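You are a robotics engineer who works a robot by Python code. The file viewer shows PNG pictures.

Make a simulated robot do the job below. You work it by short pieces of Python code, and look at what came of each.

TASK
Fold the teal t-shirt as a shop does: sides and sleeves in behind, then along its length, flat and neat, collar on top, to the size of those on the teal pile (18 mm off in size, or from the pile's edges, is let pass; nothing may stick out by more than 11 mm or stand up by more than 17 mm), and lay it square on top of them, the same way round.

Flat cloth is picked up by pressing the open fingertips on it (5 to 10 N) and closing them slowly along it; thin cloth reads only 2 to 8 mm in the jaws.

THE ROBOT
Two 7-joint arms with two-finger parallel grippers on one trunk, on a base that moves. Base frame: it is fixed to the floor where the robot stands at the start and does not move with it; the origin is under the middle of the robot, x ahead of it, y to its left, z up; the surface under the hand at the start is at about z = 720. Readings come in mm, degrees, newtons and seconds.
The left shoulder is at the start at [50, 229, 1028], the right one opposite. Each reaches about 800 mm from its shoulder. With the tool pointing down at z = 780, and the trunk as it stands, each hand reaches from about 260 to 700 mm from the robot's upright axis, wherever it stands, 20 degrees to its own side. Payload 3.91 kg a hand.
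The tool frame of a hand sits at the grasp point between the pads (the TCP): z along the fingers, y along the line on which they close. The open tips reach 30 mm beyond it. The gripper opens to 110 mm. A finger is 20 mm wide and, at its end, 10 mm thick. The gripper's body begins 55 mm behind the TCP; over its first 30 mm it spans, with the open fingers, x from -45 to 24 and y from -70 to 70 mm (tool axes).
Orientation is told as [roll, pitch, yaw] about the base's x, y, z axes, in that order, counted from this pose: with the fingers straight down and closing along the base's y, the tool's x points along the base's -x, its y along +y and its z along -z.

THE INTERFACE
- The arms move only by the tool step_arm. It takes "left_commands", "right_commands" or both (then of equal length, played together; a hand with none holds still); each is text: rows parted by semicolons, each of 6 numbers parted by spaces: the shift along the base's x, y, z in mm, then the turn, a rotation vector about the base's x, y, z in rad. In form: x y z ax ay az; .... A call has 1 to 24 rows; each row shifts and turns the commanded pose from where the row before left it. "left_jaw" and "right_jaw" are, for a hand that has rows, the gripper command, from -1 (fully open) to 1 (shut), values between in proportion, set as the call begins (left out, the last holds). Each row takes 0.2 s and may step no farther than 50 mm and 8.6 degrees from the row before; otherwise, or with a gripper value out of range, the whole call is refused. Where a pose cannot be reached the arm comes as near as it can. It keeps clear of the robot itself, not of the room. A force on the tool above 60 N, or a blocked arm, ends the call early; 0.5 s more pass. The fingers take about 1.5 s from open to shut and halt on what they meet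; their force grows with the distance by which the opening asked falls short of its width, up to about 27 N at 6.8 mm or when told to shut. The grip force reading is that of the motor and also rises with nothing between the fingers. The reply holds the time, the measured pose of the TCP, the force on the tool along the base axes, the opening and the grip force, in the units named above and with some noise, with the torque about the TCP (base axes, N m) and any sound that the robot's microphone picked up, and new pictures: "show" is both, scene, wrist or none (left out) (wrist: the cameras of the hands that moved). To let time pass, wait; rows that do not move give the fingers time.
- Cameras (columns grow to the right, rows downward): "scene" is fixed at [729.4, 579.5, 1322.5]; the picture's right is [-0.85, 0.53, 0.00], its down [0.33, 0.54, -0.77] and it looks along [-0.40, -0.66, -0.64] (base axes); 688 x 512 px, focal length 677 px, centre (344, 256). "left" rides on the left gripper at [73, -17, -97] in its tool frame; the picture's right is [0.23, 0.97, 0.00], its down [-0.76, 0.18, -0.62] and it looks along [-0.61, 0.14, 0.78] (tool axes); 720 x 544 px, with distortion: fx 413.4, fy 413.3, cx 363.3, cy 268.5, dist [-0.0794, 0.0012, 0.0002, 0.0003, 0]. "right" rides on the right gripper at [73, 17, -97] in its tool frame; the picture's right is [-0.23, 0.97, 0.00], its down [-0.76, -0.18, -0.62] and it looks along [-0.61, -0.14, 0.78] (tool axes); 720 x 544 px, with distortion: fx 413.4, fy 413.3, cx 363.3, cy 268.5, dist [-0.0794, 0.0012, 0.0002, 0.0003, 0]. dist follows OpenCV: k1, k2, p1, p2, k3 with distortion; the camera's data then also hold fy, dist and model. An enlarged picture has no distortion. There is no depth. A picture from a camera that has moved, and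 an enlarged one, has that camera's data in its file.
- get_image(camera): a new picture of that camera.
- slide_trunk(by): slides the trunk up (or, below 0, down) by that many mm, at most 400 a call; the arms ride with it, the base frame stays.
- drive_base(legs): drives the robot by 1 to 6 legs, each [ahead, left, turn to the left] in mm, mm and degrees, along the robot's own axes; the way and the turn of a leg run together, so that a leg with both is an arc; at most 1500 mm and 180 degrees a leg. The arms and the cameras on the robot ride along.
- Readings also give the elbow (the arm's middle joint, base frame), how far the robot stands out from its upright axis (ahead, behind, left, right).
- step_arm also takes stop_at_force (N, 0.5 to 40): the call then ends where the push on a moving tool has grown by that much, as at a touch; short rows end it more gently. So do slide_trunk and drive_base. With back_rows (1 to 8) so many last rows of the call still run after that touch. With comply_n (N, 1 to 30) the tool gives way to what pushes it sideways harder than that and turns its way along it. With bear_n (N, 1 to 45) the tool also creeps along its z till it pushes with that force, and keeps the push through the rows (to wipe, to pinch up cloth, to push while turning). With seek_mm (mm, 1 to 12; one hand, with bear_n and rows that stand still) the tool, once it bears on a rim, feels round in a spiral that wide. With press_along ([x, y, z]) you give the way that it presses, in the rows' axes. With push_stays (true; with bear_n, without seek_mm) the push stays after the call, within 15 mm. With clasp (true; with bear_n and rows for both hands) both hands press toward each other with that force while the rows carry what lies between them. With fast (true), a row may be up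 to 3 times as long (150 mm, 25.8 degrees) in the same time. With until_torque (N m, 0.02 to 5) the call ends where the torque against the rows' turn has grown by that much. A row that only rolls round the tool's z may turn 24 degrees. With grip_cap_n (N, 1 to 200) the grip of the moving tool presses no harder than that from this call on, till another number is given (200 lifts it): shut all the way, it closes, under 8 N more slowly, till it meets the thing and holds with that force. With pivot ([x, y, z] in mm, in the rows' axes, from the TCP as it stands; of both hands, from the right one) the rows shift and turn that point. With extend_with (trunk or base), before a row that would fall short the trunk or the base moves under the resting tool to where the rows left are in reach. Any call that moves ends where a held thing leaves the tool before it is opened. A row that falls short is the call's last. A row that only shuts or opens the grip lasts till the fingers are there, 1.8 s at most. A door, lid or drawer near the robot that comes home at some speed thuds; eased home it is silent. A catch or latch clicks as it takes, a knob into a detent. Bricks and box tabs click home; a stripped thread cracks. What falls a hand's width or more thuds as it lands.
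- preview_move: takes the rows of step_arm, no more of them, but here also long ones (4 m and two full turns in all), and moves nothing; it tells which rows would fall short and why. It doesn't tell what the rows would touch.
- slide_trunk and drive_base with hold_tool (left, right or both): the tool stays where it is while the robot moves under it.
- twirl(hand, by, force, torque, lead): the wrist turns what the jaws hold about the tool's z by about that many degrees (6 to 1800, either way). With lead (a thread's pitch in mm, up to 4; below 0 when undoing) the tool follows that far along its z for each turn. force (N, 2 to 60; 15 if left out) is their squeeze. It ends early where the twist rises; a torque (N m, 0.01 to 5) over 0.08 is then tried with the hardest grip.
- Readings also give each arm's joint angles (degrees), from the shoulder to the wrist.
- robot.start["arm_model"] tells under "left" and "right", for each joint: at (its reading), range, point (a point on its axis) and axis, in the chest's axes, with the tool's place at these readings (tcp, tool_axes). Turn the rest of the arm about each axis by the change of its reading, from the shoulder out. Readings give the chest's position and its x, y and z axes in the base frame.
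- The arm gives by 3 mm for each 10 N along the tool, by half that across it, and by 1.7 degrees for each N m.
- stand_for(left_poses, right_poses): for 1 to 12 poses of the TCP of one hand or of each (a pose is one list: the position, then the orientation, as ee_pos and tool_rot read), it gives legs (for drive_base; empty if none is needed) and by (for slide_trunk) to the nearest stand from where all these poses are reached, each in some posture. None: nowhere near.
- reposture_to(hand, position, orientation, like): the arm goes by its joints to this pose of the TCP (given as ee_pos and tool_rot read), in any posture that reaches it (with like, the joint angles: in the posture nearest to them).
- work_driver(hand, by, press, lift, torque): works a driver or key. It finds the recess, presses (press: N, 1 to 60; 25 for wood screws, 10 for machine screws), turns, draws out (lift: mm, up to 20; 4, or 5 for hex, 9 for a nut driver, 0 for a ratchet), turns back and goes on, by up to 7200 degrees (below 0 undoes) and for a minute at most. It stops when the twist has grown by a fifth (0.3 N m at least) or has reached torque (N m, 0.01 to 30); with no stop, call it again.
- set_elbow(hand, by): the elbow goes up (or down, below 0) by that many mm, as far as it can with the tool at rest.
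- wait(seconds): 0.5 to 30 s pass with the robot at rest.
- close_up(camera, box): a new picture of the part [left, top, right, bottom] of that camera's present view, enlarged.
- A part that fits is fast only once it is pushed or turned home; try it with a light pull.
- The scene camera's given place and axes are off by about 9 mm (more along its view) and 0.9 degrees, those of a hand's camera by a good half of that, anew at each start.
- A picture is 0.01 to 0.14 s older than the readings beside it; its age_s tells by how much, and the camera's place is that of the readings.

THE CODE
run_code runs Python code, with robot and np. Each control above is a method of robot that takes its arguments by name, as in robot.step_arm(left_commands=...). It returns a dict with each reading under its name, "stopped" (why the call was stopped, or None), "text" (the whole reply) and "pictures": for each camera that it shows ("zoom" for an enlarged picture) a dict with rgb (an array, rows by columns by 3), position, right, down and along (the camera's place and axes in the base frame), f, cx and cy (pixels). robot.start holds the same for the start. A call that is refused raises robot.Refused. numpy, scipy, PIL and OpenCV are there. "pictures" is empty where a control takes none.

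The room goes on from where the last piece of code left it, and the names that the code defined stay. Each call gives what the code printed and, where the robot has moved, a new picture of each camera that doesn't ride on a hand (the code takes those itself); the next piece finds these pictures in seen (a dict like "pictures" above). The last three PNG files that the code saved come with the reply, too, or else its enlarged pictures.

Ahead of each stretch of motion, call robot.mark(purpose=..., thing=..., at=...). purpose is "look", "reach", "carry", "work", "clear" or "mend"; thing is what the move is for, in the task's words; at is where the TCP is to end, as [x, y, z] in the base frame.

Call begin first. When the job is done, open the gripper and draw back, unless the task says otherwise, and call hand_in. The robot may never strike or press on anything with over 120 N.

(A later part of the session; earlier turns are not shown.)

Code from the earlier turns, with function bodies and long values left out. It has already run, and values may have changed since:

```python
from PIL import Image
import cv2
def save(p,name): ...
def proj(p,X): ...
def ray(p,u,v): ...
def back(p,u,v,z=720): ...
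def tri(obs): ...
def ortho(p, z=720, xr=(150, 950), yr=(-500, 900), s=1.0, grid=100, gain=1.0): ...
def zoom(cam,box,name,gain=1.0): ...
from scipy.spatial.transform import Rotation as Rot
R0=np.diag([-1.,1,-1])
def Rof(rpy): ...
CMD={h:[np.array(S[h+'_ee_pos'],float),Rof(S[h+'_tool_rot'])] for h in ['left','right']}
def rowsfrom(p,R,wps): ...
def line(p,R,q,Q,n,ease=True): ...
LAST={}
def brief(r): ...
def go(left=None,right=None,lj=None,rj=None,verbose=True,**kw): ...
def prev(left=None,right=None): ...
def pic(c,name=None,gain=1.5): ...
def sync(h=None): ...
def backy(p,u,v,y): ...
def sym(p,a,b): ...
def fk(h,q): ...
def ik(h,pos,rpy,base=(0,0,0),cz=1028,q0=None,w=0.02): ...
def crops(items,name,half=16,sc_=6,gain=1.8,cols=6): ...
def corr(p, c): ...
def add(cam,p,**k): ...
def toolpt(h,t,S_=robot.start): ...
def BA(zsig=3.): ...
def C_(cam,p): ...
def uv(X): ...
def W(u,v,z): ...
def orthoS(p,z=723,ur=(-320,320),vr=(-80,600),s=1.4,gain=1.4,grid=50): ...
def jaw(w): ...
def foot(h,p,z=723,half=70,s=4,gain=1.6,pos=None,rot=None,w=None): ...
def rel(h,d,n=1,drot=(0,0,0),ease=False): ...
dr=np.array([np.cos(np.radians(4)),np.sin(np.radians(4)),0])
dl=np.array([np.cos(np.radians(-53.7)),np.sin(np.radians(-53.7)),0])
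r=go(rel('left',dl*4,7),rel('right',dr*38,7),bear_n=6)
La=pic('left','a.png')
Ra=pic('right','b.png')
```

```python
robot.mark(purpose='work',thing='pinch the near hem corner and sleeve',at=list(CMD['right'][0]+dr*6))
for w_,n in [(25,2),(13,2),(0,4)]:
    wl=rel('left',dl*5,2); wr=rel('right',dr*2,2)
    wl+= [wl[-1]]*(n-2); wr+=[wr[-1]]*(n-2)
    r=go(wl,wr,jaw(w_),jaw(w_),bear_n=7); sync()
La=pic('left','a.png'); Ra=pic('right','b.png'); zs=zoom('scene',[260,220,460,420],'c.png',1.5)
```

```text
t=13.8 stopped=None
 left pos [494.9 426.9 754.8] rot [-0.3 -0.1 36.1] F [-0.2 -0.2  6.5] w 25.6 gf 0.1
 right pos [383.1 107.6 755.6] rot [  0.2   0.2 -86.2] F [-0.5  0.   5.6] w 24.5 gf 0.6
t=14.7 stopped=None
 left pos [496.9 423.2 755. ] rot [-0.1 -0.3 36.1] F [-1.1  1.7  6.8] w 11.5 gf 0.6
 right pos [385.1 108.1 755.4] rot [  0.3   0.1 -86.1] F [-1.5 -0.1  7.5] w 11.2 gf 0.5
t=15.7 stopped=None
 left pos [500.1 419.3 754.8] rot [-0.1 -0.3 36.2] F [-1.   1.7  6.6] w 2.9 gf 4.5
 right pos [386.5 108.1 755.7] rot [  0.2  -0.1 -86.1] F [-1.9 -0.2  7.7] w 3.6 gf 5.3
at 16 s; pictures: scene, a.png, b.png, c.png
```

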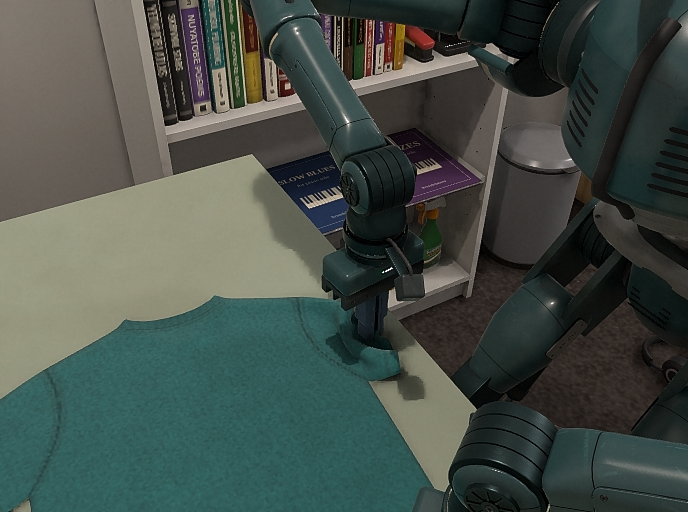

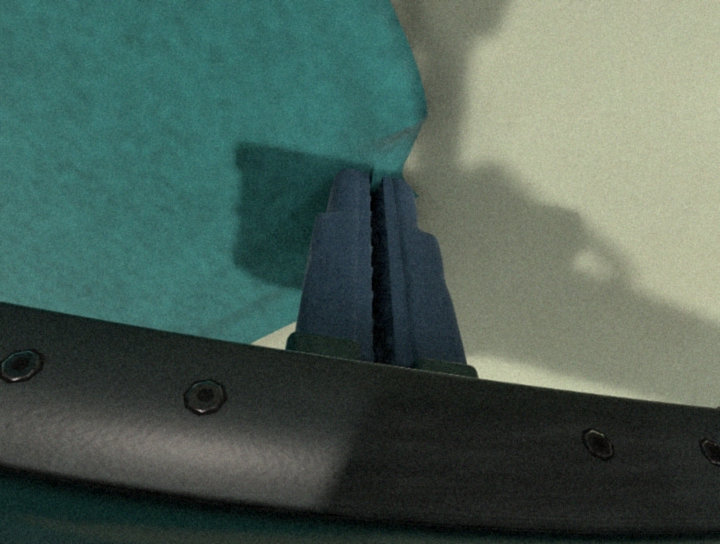

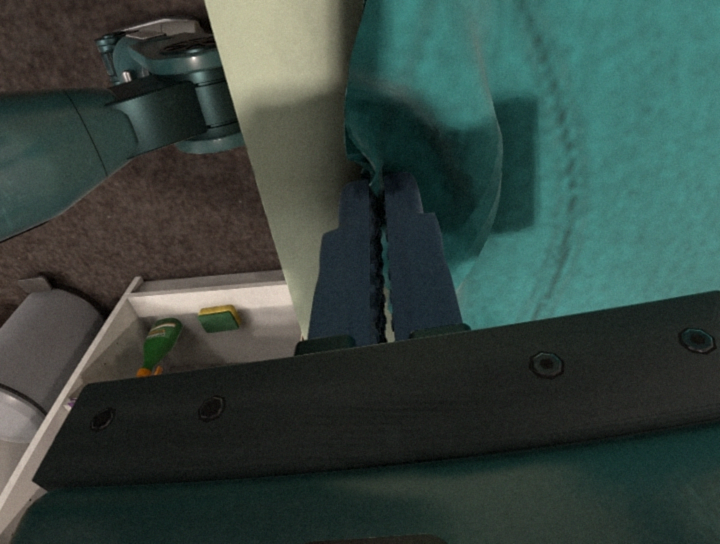

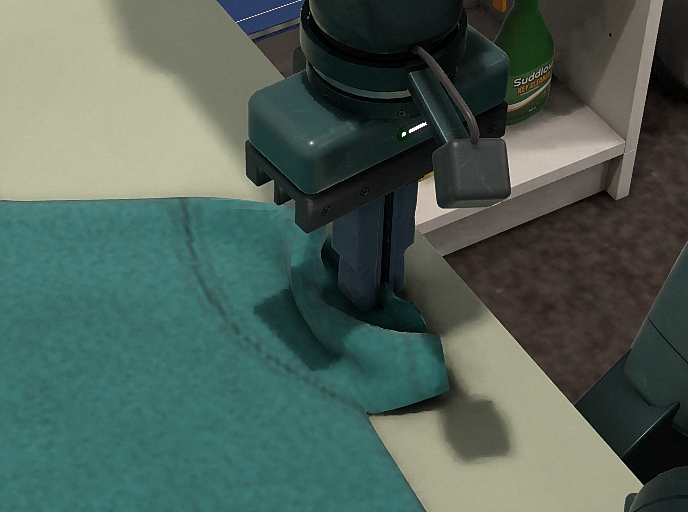

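```python
ZT=754.5
print(uv(CMD['left'][0]),uv(CMD['right'][0]))
def arc(u0,v0,u1,v1,h,zend,y0,y1,n,pw=1.0):
    out=[]
    for i in range(1,n+1):
        s=i/n; ph=np.pi*s; a=(1-np.cos(ph))/2
        out.append((W(u0+(u1-u0)*a,v0+(v1-v0)*a,ZT+h*np.sin(ph)**pw+zend*a),Rof([0,0,y0+(y1-y0)*(0.5*a+0.5*s)])))
    return out
AL=arc(-148,467,-51,469,58,13,36.2,126.3,20,0.85); AR=arc(-213.5,142,37,134,138,13,-86.1,-111.3,20,0.95)
for a,b in zip(AL,AR): print(uv(a[0]),round(a[0][2]-ZT),uv(b[0]),round(b[0][2]-ZT))
t=prev(AL,AR); print(t)
if 'every row' in t:
    robot.mark(purpose='work',thing='fold the near side and sleeve in',at=list(AR[-1][0]))
    r=go(AL[:12],AR[:12],1,1)
    La=pic('left','a.png'); Ra=pic('right','b.png')
```

```text
[-148.1  467.1] [-213.5  142.3]
[-147.4  467. ] 12 [-212.  142.] 24
[-145.6  467. ] 22 [-207.4  141.8] 46
[-142.7  467.1] 30 [-199.8  141.6] 66
[-138.7  467.2] 38 [-189.6  141.2] 85
[-133.8  467.3] 45 [-176.8  140.8] 101
[-128.   467.4] 51 [-161.9  140.4] 116
[-121.5  467.5] 56 [-145.1  139.8] 127
[-114.5  467.7] 60 [-127.   139.2] 136
[-107.1  467.8] 63 [-107.8  138.6] 142
[-99.5 468. ] 64 [-88.3 138. ] 144
[-91.9 468.2] 65 [-68.7 137.4] 144
[-84.5 468.3] 64 [-49.5 136.8] 140
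[-77.5 468.5] 62 [-31.4 136.2] 133
[-71.  468.6] 59 [-14.6 135.6] 123
[-65.2 468.7] 54 [  0.3 135.2] 110
[-60.3 468.8] 49 [ 13.1 134.8] 95
[-56.3 468.9] 42 [ 23.3 134.4] 77
[-53.4 469. ] 34 [ 30.9 134.2] 58
[-51.6 469. ] 25 [ 35.5 134. ] 37
[-51. 469.] 13 [ 37. 134.] 13
every row is in reach
t=21.4 stopped=None
 left pos [563.  410.9 815.3] rot [ 0.2  0.4 92.7] F [-0.3 -0.2 -0.1] w 2.5 gf 4.3
 right pos [548.7  77.6 891.9] rot [ 0.000e+00 -1.000e-01 -1.018e+02] F [ 0.   0.  -0.3] w 3.2 gf 4.4
at 22 s; pictures: scene, a.png, b.png
```

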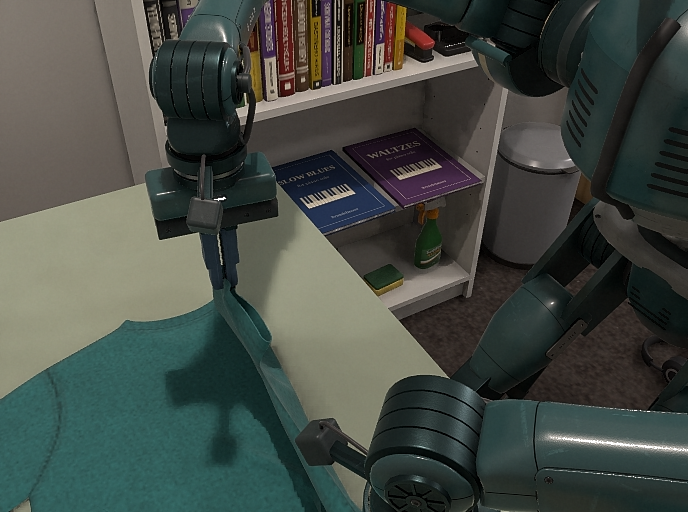

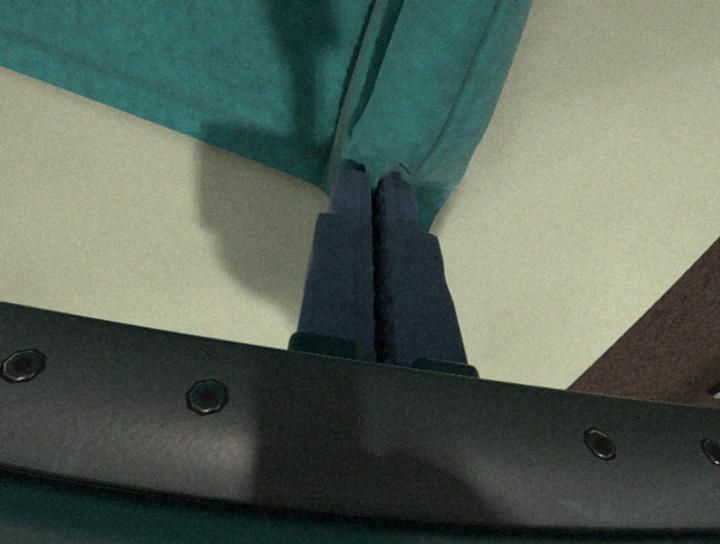

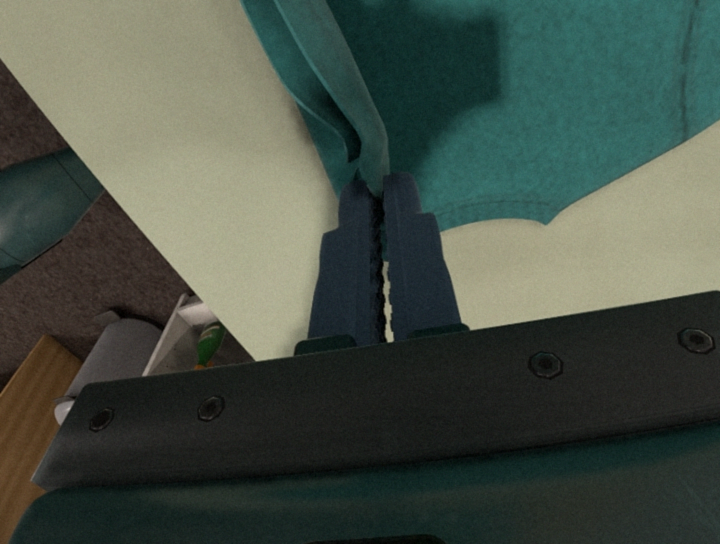

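```python
zs=zoom('scene',[130,250,430,512],'a.png',1.8); zl=zoom('left',[250,0,560,260],'b.png',1.8); zr=zoom('right',[200,0,520,260],'c.png',2.2)
```

```text
at 22 s; pictures: a.png, b.png, c.png
```

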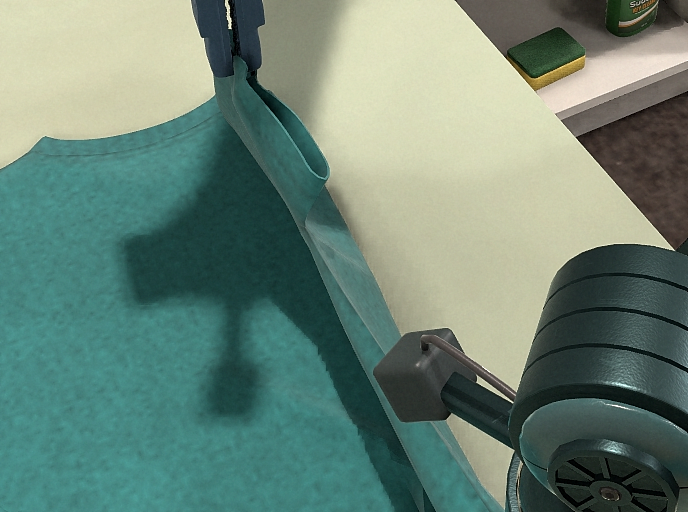

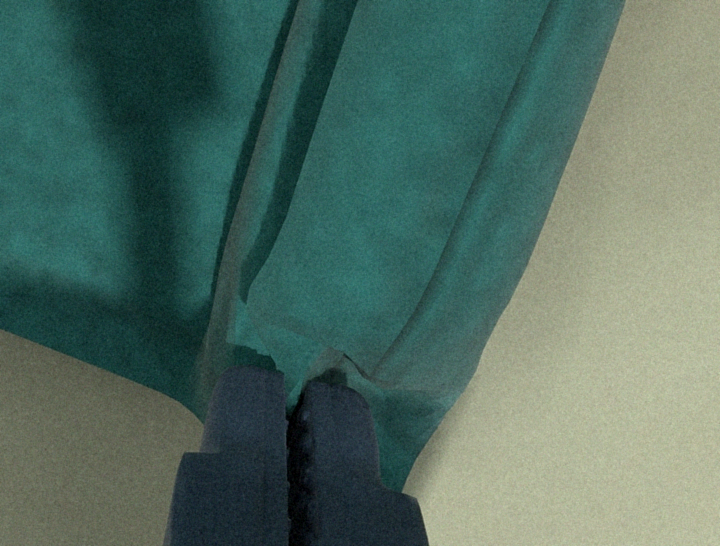

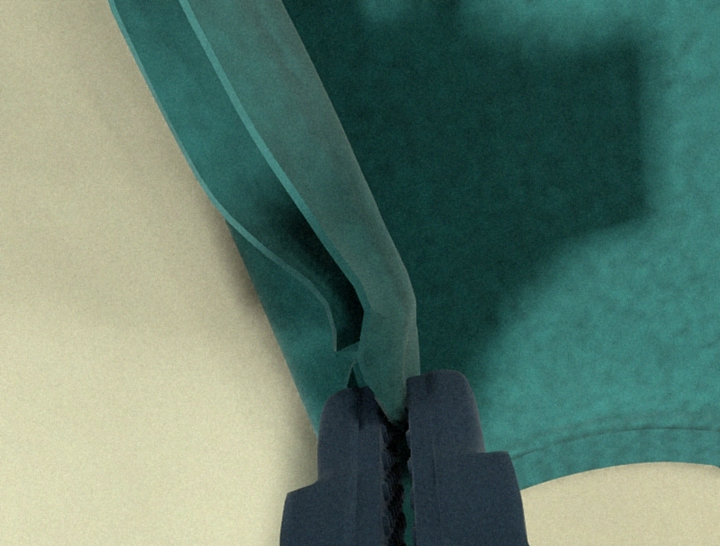

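```python
r=go(AL[12:],AR[12:],1,1)
La=pic('left','a.png'); Ra=pic('right','b.png'); zs=zoom('scene',[60,250,430,512],'c.png',1.6)
```

```text
t=24.4 stopped=None
 left pos [595.9 406.8 764.9] rot [  0.    0.4 126.4] F [ 0.  -0.2  1. ] w 2.5 gf 3.5
 right pos [634.   61.5 765.2] rot [-4.000e-01 -1.000e-01 -1.111e+02] F [0.3 0.4 1.3] w 3.2 gf 4.9
at 24 s; pictures: scene, a.png, b.png, c.png
```

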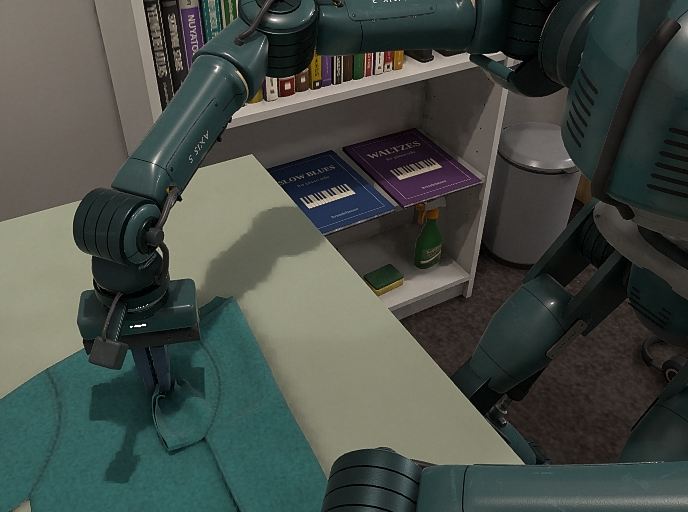

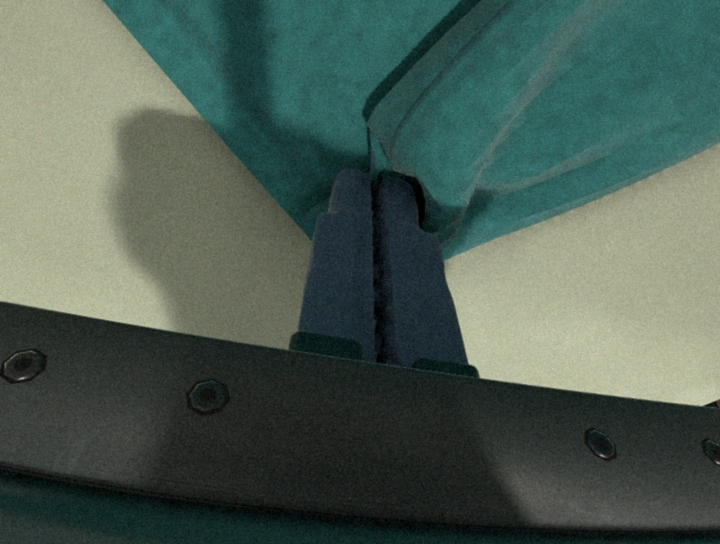

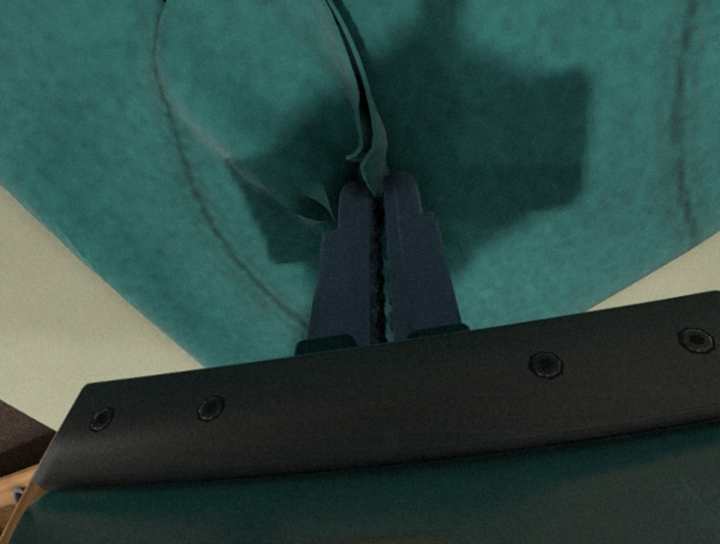

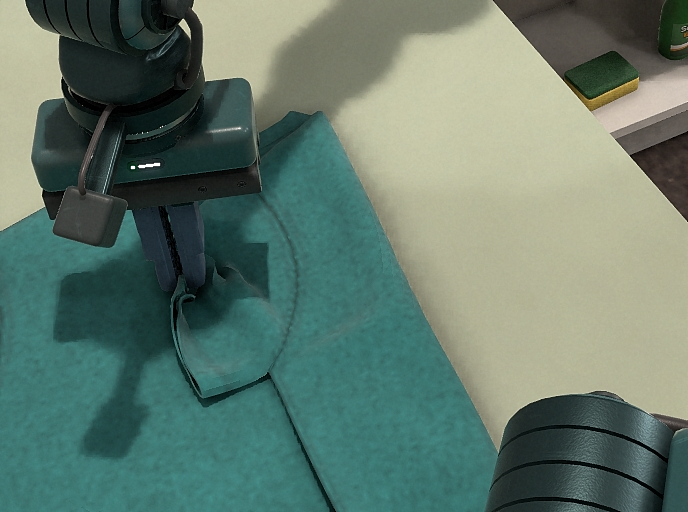

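```python
s_=C_('scene',pic('scene'))
Image.fromarray(orthoS(s_,z=727,ur=(-160,160),vr=(-40,400),s=2.2,grid=20)).save('a.png')
Image.fromarray(np.hstack([foot('left',C_('left',La),z=727,half=100,s=3),foot('right',C_('right',Ra),z=729,half=100,s=3)])).save('b.png')
```

```text
at 24 s; pictures: a.png, b.png
```

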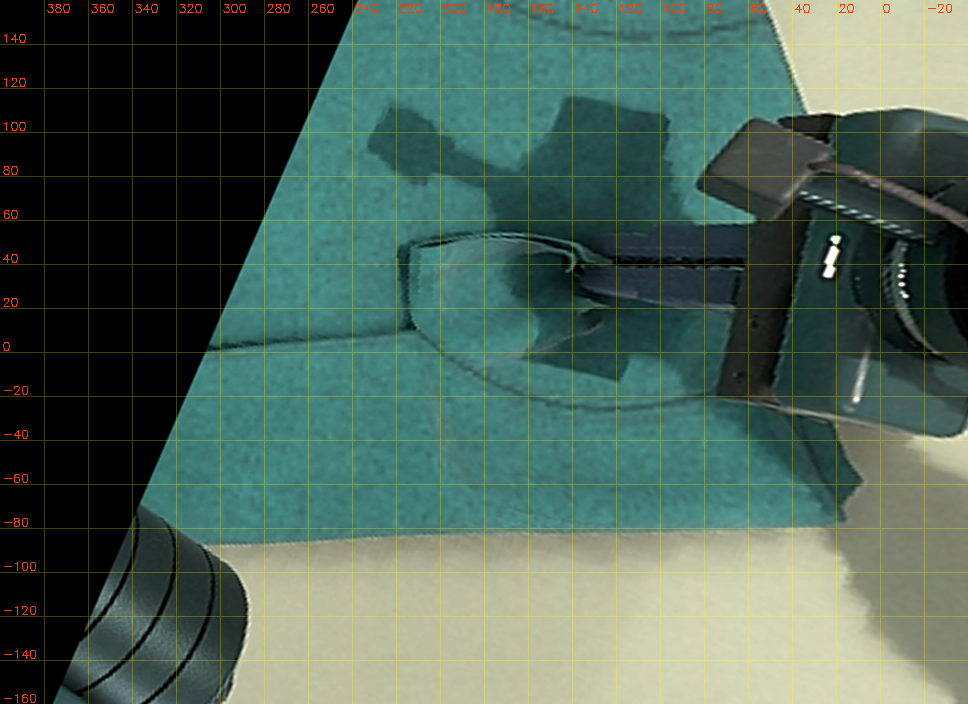

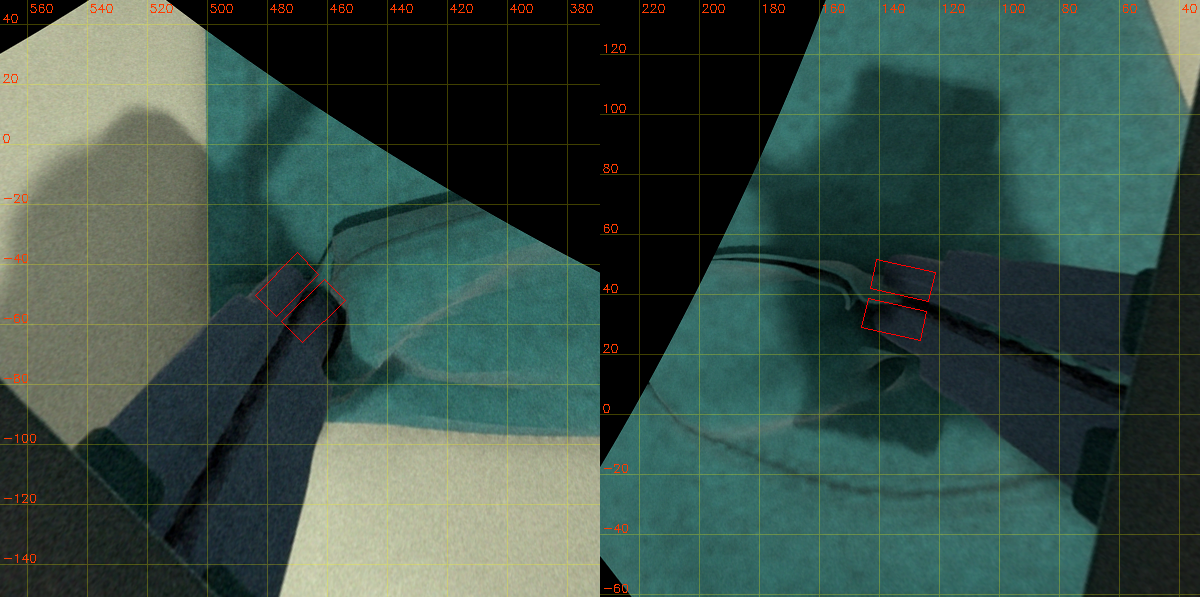

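```python
sync()
def arc2(uc,r,h,v0,v1,ph0,ph1,z0,z1,y0,y1,n,sg=1):
    # angle from the flat side; sg=+1 folds toward +u
    out=[]
    for i in range(1,n+1):
        s=i/n; ph=np.radians(ph0+(ph1-ph0)*s)
        out.append((W(uc-sg*r*np.cos(ph),v0+(v1-v0)*s,ZT+h*np.sin(ph)+z0+(z1-z0)*s),Rof([0,0,y0+(y1-y0)*s])))
    return out
BL=[(W(u,469,ZT+z),Rof([0,0,y])) for u,z,y in [(-53,20,124),(-57,28,120),(-63,35,115),(-70,40,110),(-78,43,104),(-86,45,98),(-93,45,93),(-98,45,90)]]
BR=[(W(u,134,ZT+z),Rof([0,0,y])) for u,z,y in [(32,30,-111),(22,55,-110),(7,78,-108),(-12,97,-106),(-34,112,-104),(-58,122,-102),(-80,127,-101),(-96,128,-100)]]
robot.mark(purpose='mend',thing='near fold line of the teal t-shirt',at=list(BR[-1][0]))
r=go(BL,BR,1,1)
s_=C_('scene',pic('scene')); La=pic('left')
Image.fromarray(orthoS(s_,z=725,ur=(-160,160),vr=(-40,400),s=2.2,grid=20)).save('a.png')
Image.fromarray(foot('left',C_('left',La),z=725,half=100,s=3)).save('b.png')
```

```text
t=26.5 stopped=None
 left pos [550.6 413.2 798.8] rot [ 0.1 -0.1 90.1] F [ 0.   0.  -0.1] w 2.5 gf 4.3
 right pos [501.3  82.4 881.7] rot [   0.3    0.2 -100.3] F [0.1 0.  0.1] w 3.2 gf 4.7
at 27 s; pictures: scene, a.png, b.png
```

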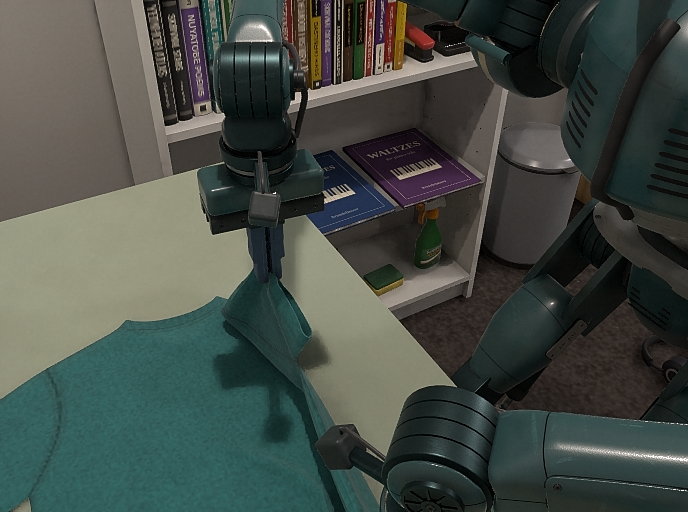

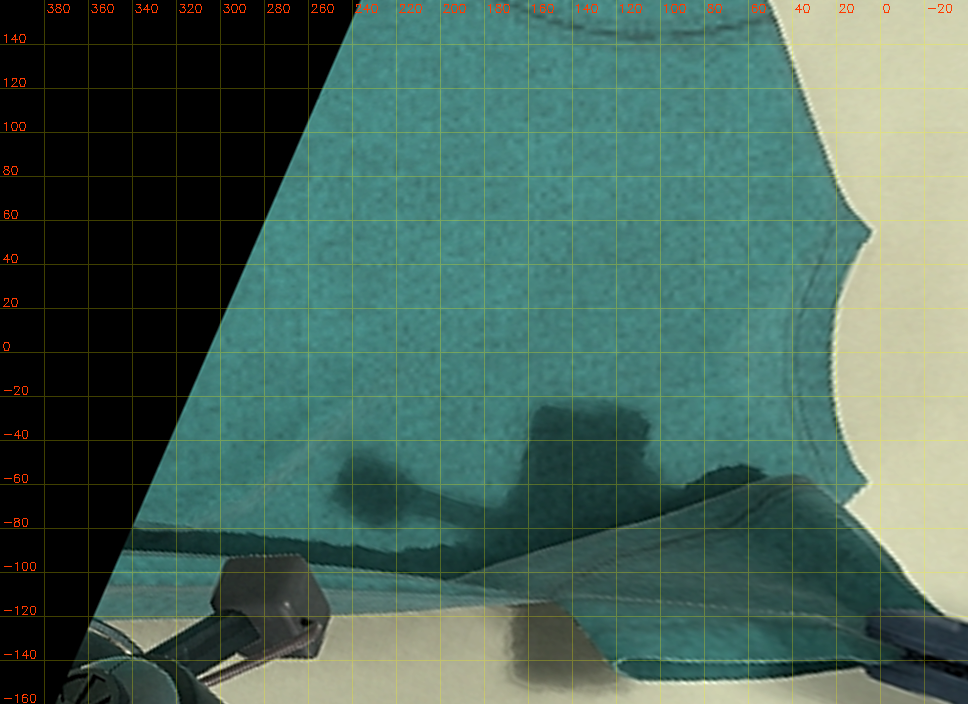

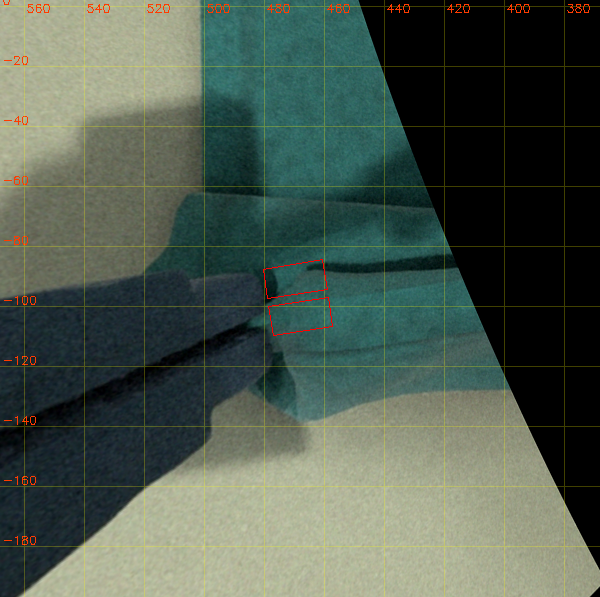

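```python
BL=[(W(u,469,ZT+z),Rof([0,0,y])) for u,z,y in [(-105,44,85),(-113,43,78),(-121,41,71),(-129,37,64),(-136,32,58),(-141,26,53),(-143,22,50)]]
BR=[(W(u,135,ZT+z),Rof([0,0,y])) for u,z,y in [(-112,128,-98),(-135,125,-96),(-160,118,-94),(-183,105,-92),(-202,89,-90),(-216,72,-89),(-223,60,-88)]]
robot.mark(purpose='mend',thing='near fold line of the teal t-shirt',at=list(BR[-1][0]))
r=go(BL,BR,1,1)
s_=C_('scene',pic('scene')); La=pic('left','c.png')
Image.fromarray(orthoS(s_,z=725,ur=(-260,160),vr=(-40,400),s=2.,grid=20)).save('a.png')
Image.fromarray(foot('left',C_('left',La),z=725,half=100,s=3)).save('b.png')
```

```text
t=28.6 stopped=None
 left pos [505.6 419.7 775.5] rot [ 0.1 -0.1 50. ] F [-0.1  0.2  0.1] w 2.5 gf 4.4
 right pos [376.1 102.5 814.4] rot [  0.2   0.4 -88.3] F [ 0.2 -0.1 -0.2] w 3.2 gf 4.4
at 29 s; pictures: scene, c.png, a.png, b.png
```

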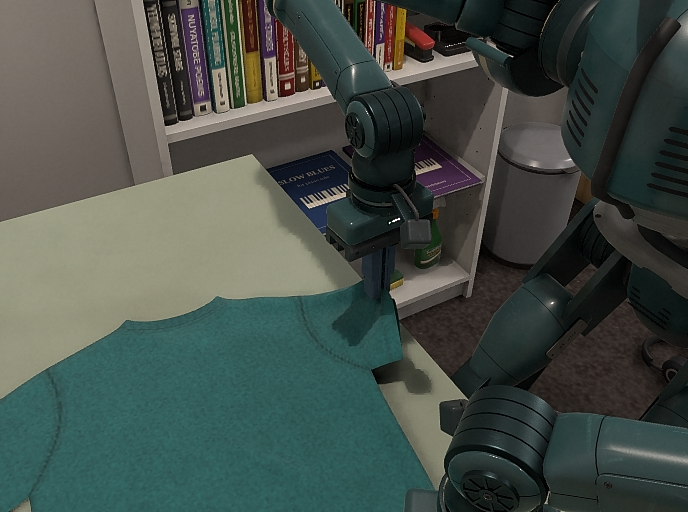

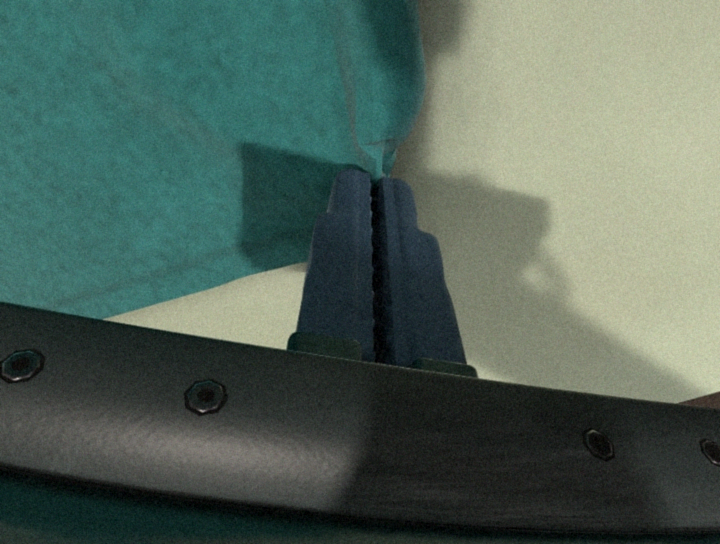

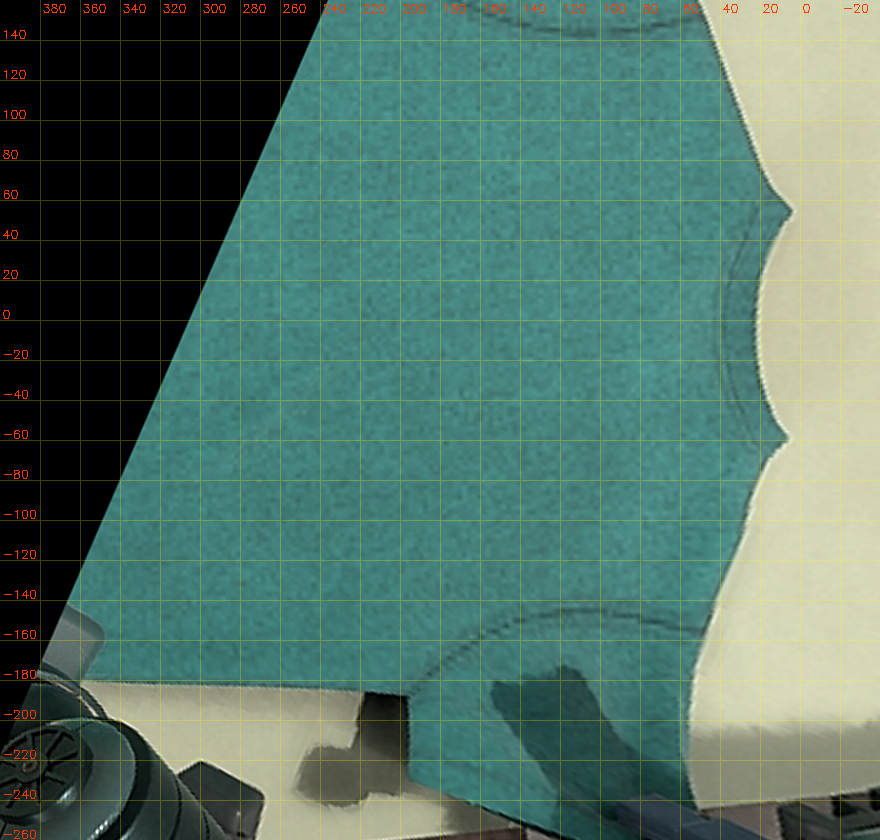

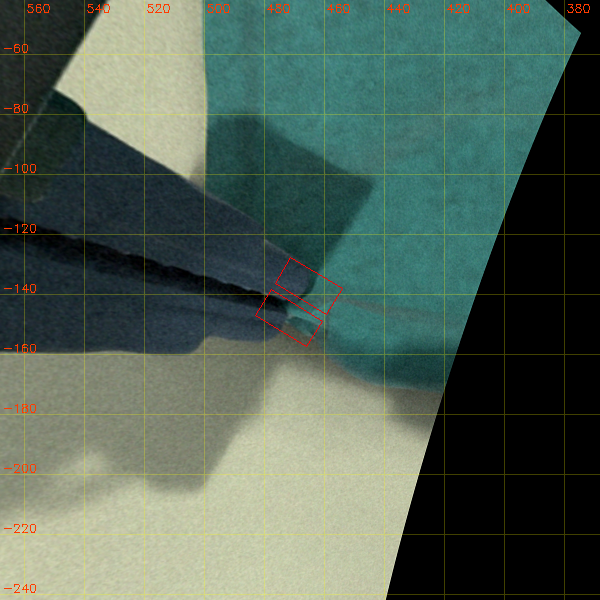

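```python
from scipy.interpolate import PchipInterpolator
def spl(keys,n):
    k=np.array(keys,float); t=np.linspace(0,1,len(k)); f=PchipInterpolator(t,k,axis=0); return f(np.linspace(0,1,n+1)[1:])
def uvpath(keys,n): return [(W(u,v,ZT+z),Rof([0,0,y])) for u,v,z,y in spl(keys,n)]
BL=uvpath([(-143,469,22,50),(-134,469,33,58),(-121,469,43,69),(-106,470,49,81),(-92,470,48,93),(-80,470,42,104),(-71,470,33,114),(-65,470,23,122),(-62,470,13,126)],16)
BR=uvpath([(-223,135,60,-88),(-195,135,85,-90),(-155,135,110,-94),(-110,134,124,-98),(-68,134,118,-102),(-34,134,96,-105),(-8,134,68,-108),(13,134,38,-110),(25,134,14,-111)],16)
robot.mark(purpose='work',thing='fold the near side and sleeve in',at=list(BR[-1][0]))
r=go(BL,BR,1,1)
s_=C_('scene',pic('scene')); La=pic('left','c.png')
Image.fromarray(orthoS(s_,z=727,ur=(-160,160),vr=(-40,400),s=2.2,grid=20)).save('a.png')
Image.fromarray(foot('left',C_('left',La),z=727,half=100,s=3)).save('b.png')
```

```text
t=32.6 stopped=None
 left pos [586.3 409.3 766.5] rot [1.000e-01 0.000e+00 1.261e+02] F [-0.2  0.2  0.4] w 2.5 gf 3.7
 right pos [621.   64.1 768. ] rot [ 1.000e-01  2.000e-01 -1.111e+02] F [-0.1  0.3  0.3] w 3.2 gf 4.9
at 33 s; pictures: scene, c.png, a.png, b.png
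```

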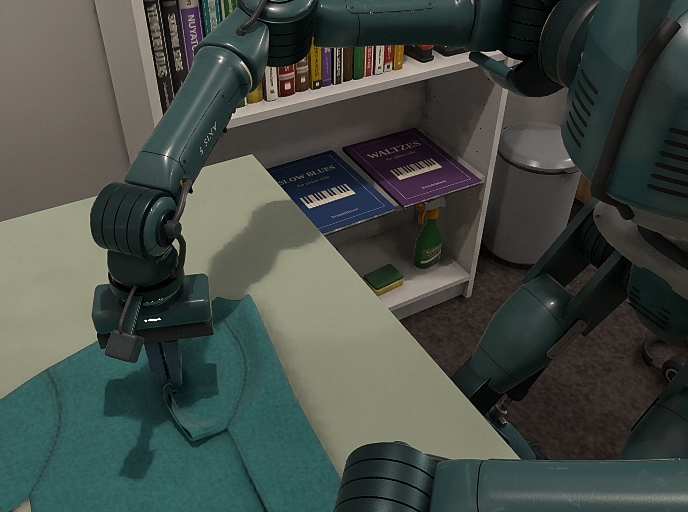

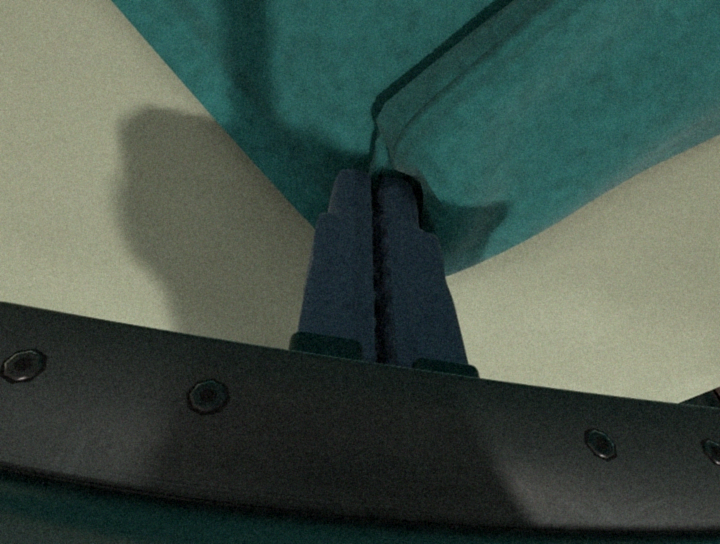

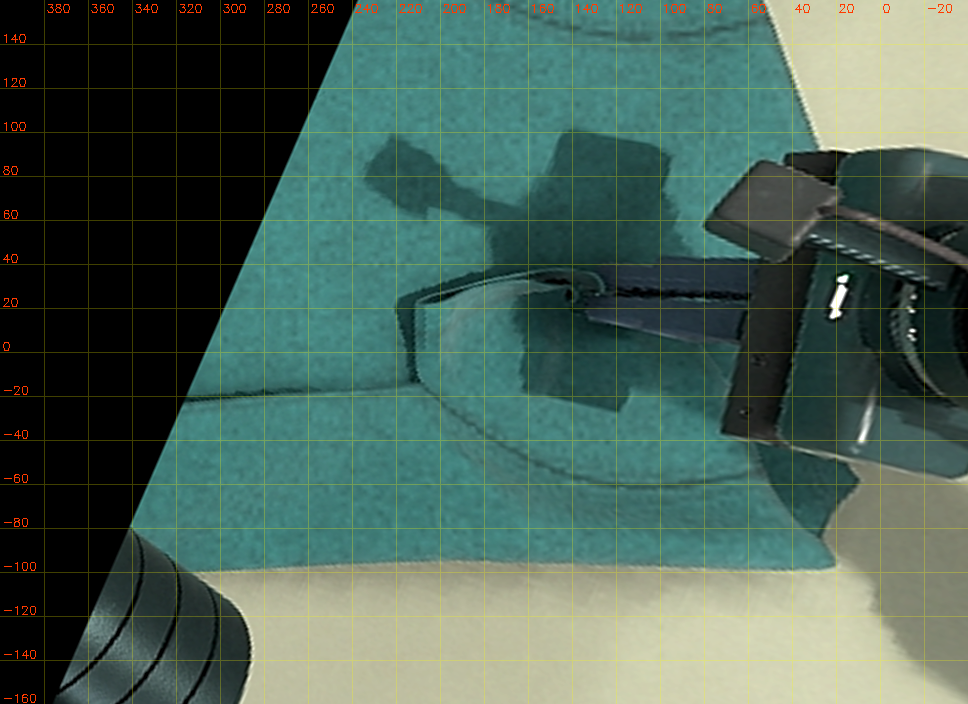

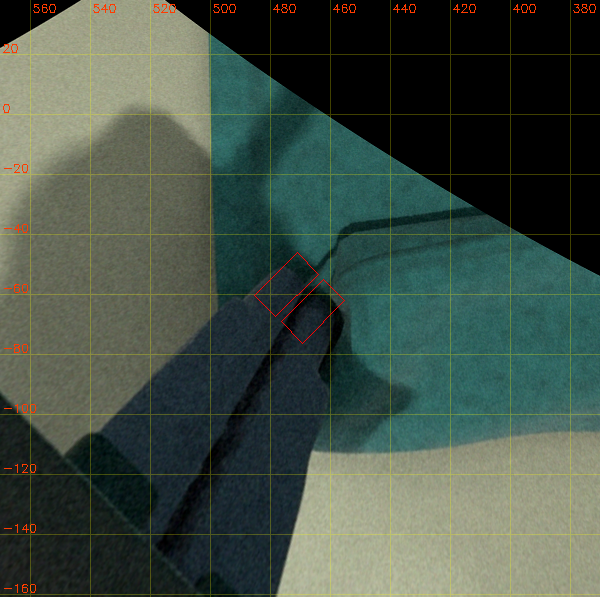

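```python
BL=uvpath([(-62,470,13,126),(-53,471,14,126),(-45,472,13,126)],4)
robot.mark(purpose='work',thing='fold the near side in',at=list(BL[-1][0]))
r=go(BL,None,1)
s_=C_('scene',pic('scene')); La=pic('left','c.png')
Image.fromarray(orthoS(s_,z=727,ur=(-160,160),vr=(-40,400),s=2.2,grid=20)).save('a.png')
Image.fromarray(foot('left',C_('left',La),z=727,half=100,s=3)).save('b.png')
```

```text
t=33.8 stopped=None
 left pos [603.8 408.7 766.9] rot [1.00e-01 1.00e-01 1.26e+02] F [-0.3 -0.1 -0.2] w 2.5 gf 3.7
 right pos [621.1  64.1 768.1] rot [ 1.000e-01  2.000e-01 -1.111e+02] F [0.  0.3 0.4] w 3.2 gf 4.5
at 34 s; pictures: scene, c.png, a.png, b.png
```

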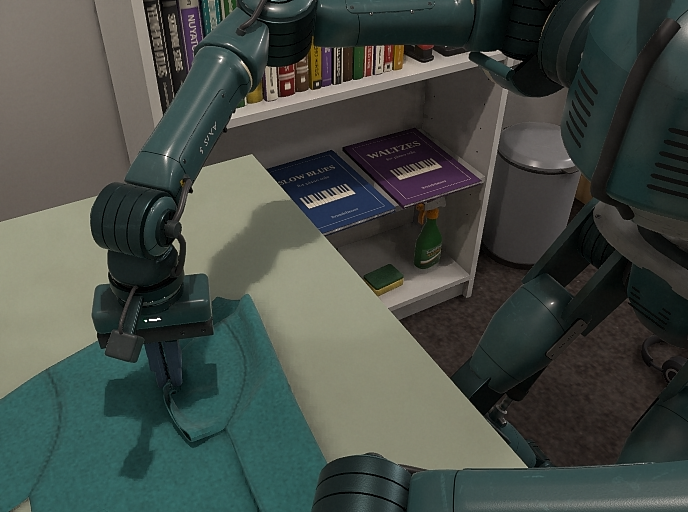

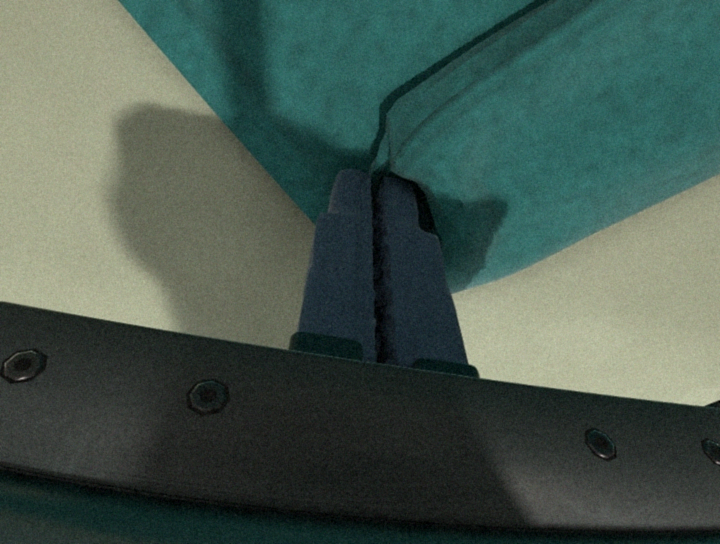

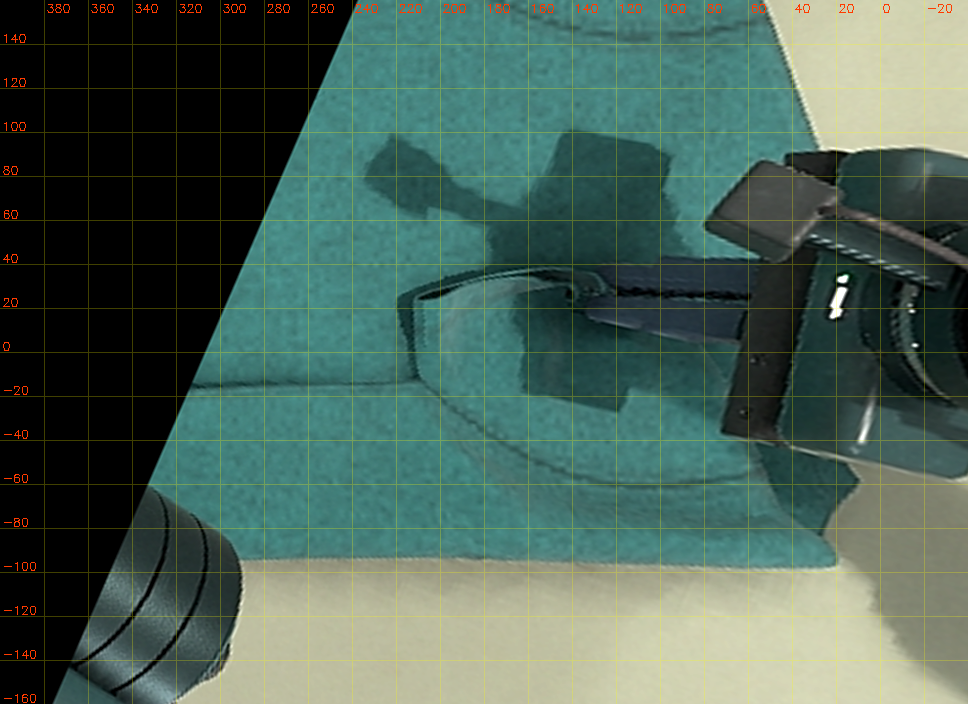

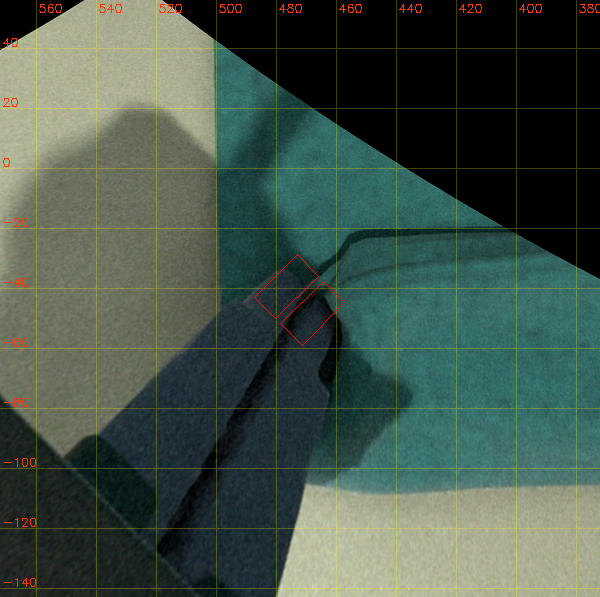

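```python
BL=uvpath([(-45,472,13,126),(-35,482,15,126),(-22,495,17,126),(-10,507,22,126),(0,515,45,126),(8,518,75,126)],10)
BR=uvpath([(25,134,14,-111),(39,131,16,-111),(57,127,18,-111),(72,124,23,-111),(82,122,45,-111),(86,122,75,-111)],10)
t=prev(BL,BR); print(t)
if 'every row' in t:
    robot.mark(purpose='clear',thing='near side of the teal t-shirt',at=list(BR[-1][0]))
    r=go(BL,BR,jaw(37),jaw(37))
    s_=C_('scene',pic('scene')); La=pic('left','c.png'); Ra=pic('right','b.png')
    Image.fromarray(orthoS(s_,z=727,ur=(-160,160),vr=(-40,400),s=2.2,grid=20)).save('a.png')
```

```text
every row is in reach
t=36.5 stopped=None
 left pos [663.3 446.3 828.4] rot [  0.2  -0.2 125.9] F [ 0.   0.2 -0.5] w 36.4 gf 0.1
 right pos [680.4  43.4 829. ] rot [   0.     0.3 -111. ] F [-0.1 -0.1 -0.1] w 37.1 gf 0.2
at 36 s; pictures: scene, c.png, b.png, a.png
```

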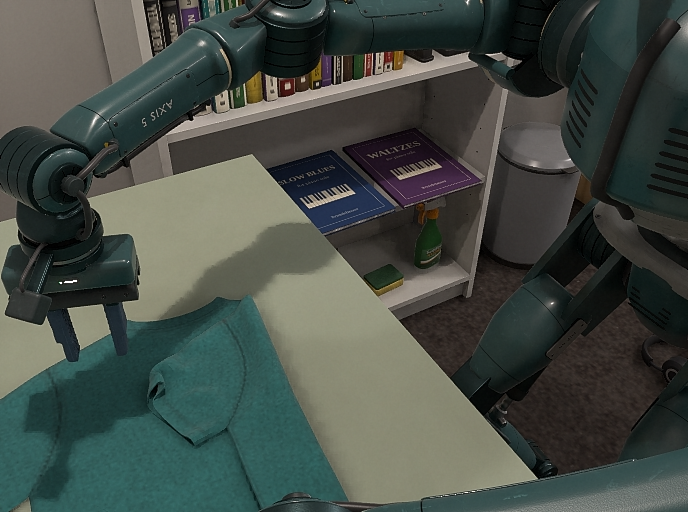

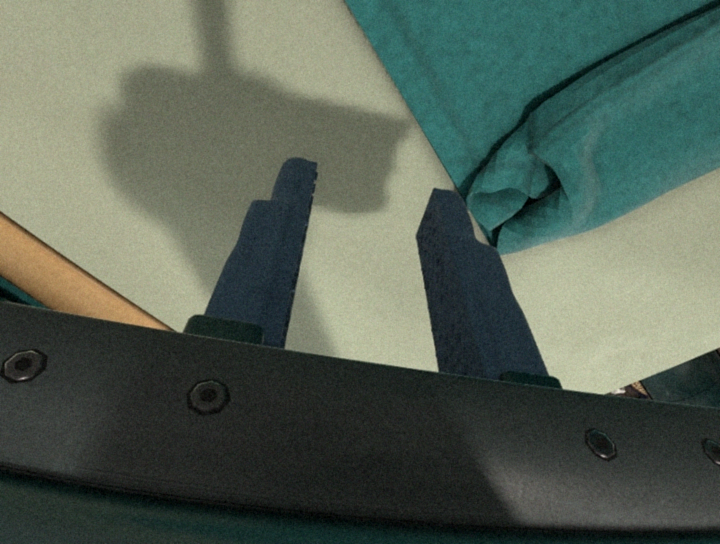

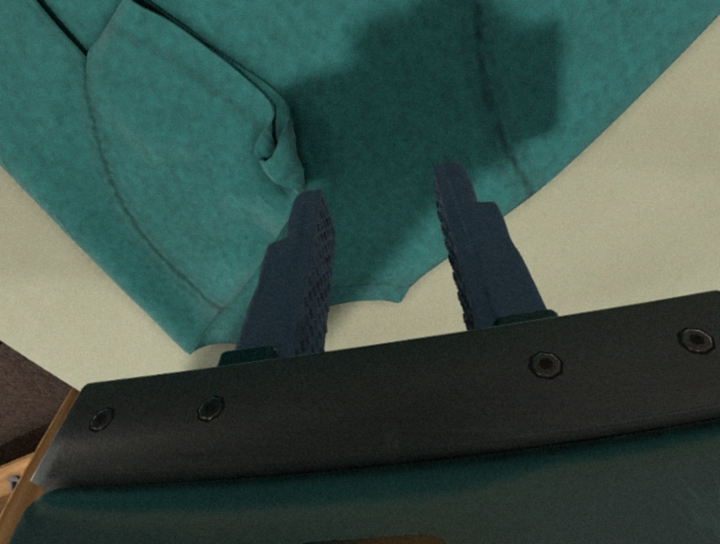

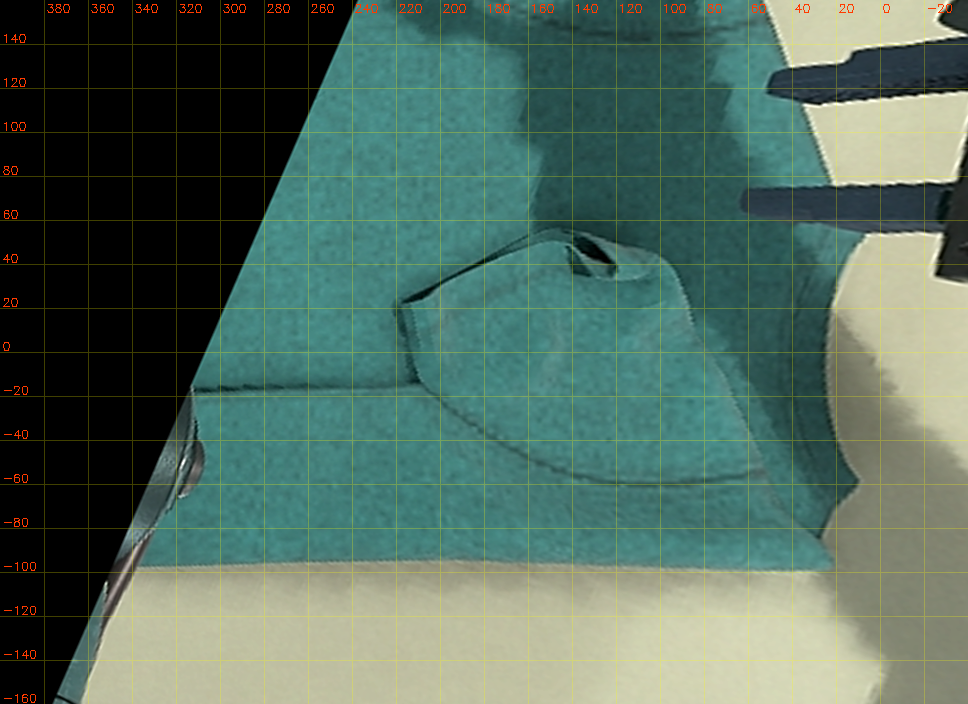

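```python
zl=zoom('left',[420,60,660,280],'a.png',2.0); zr=zoom('right',[170,40,370,230],'b.png',2.0); zs=zoom('scene',[120,320,260,460],'c.png',1.8)
```

```text
at 36 s; pictures: a.png, b.png, c.png
```

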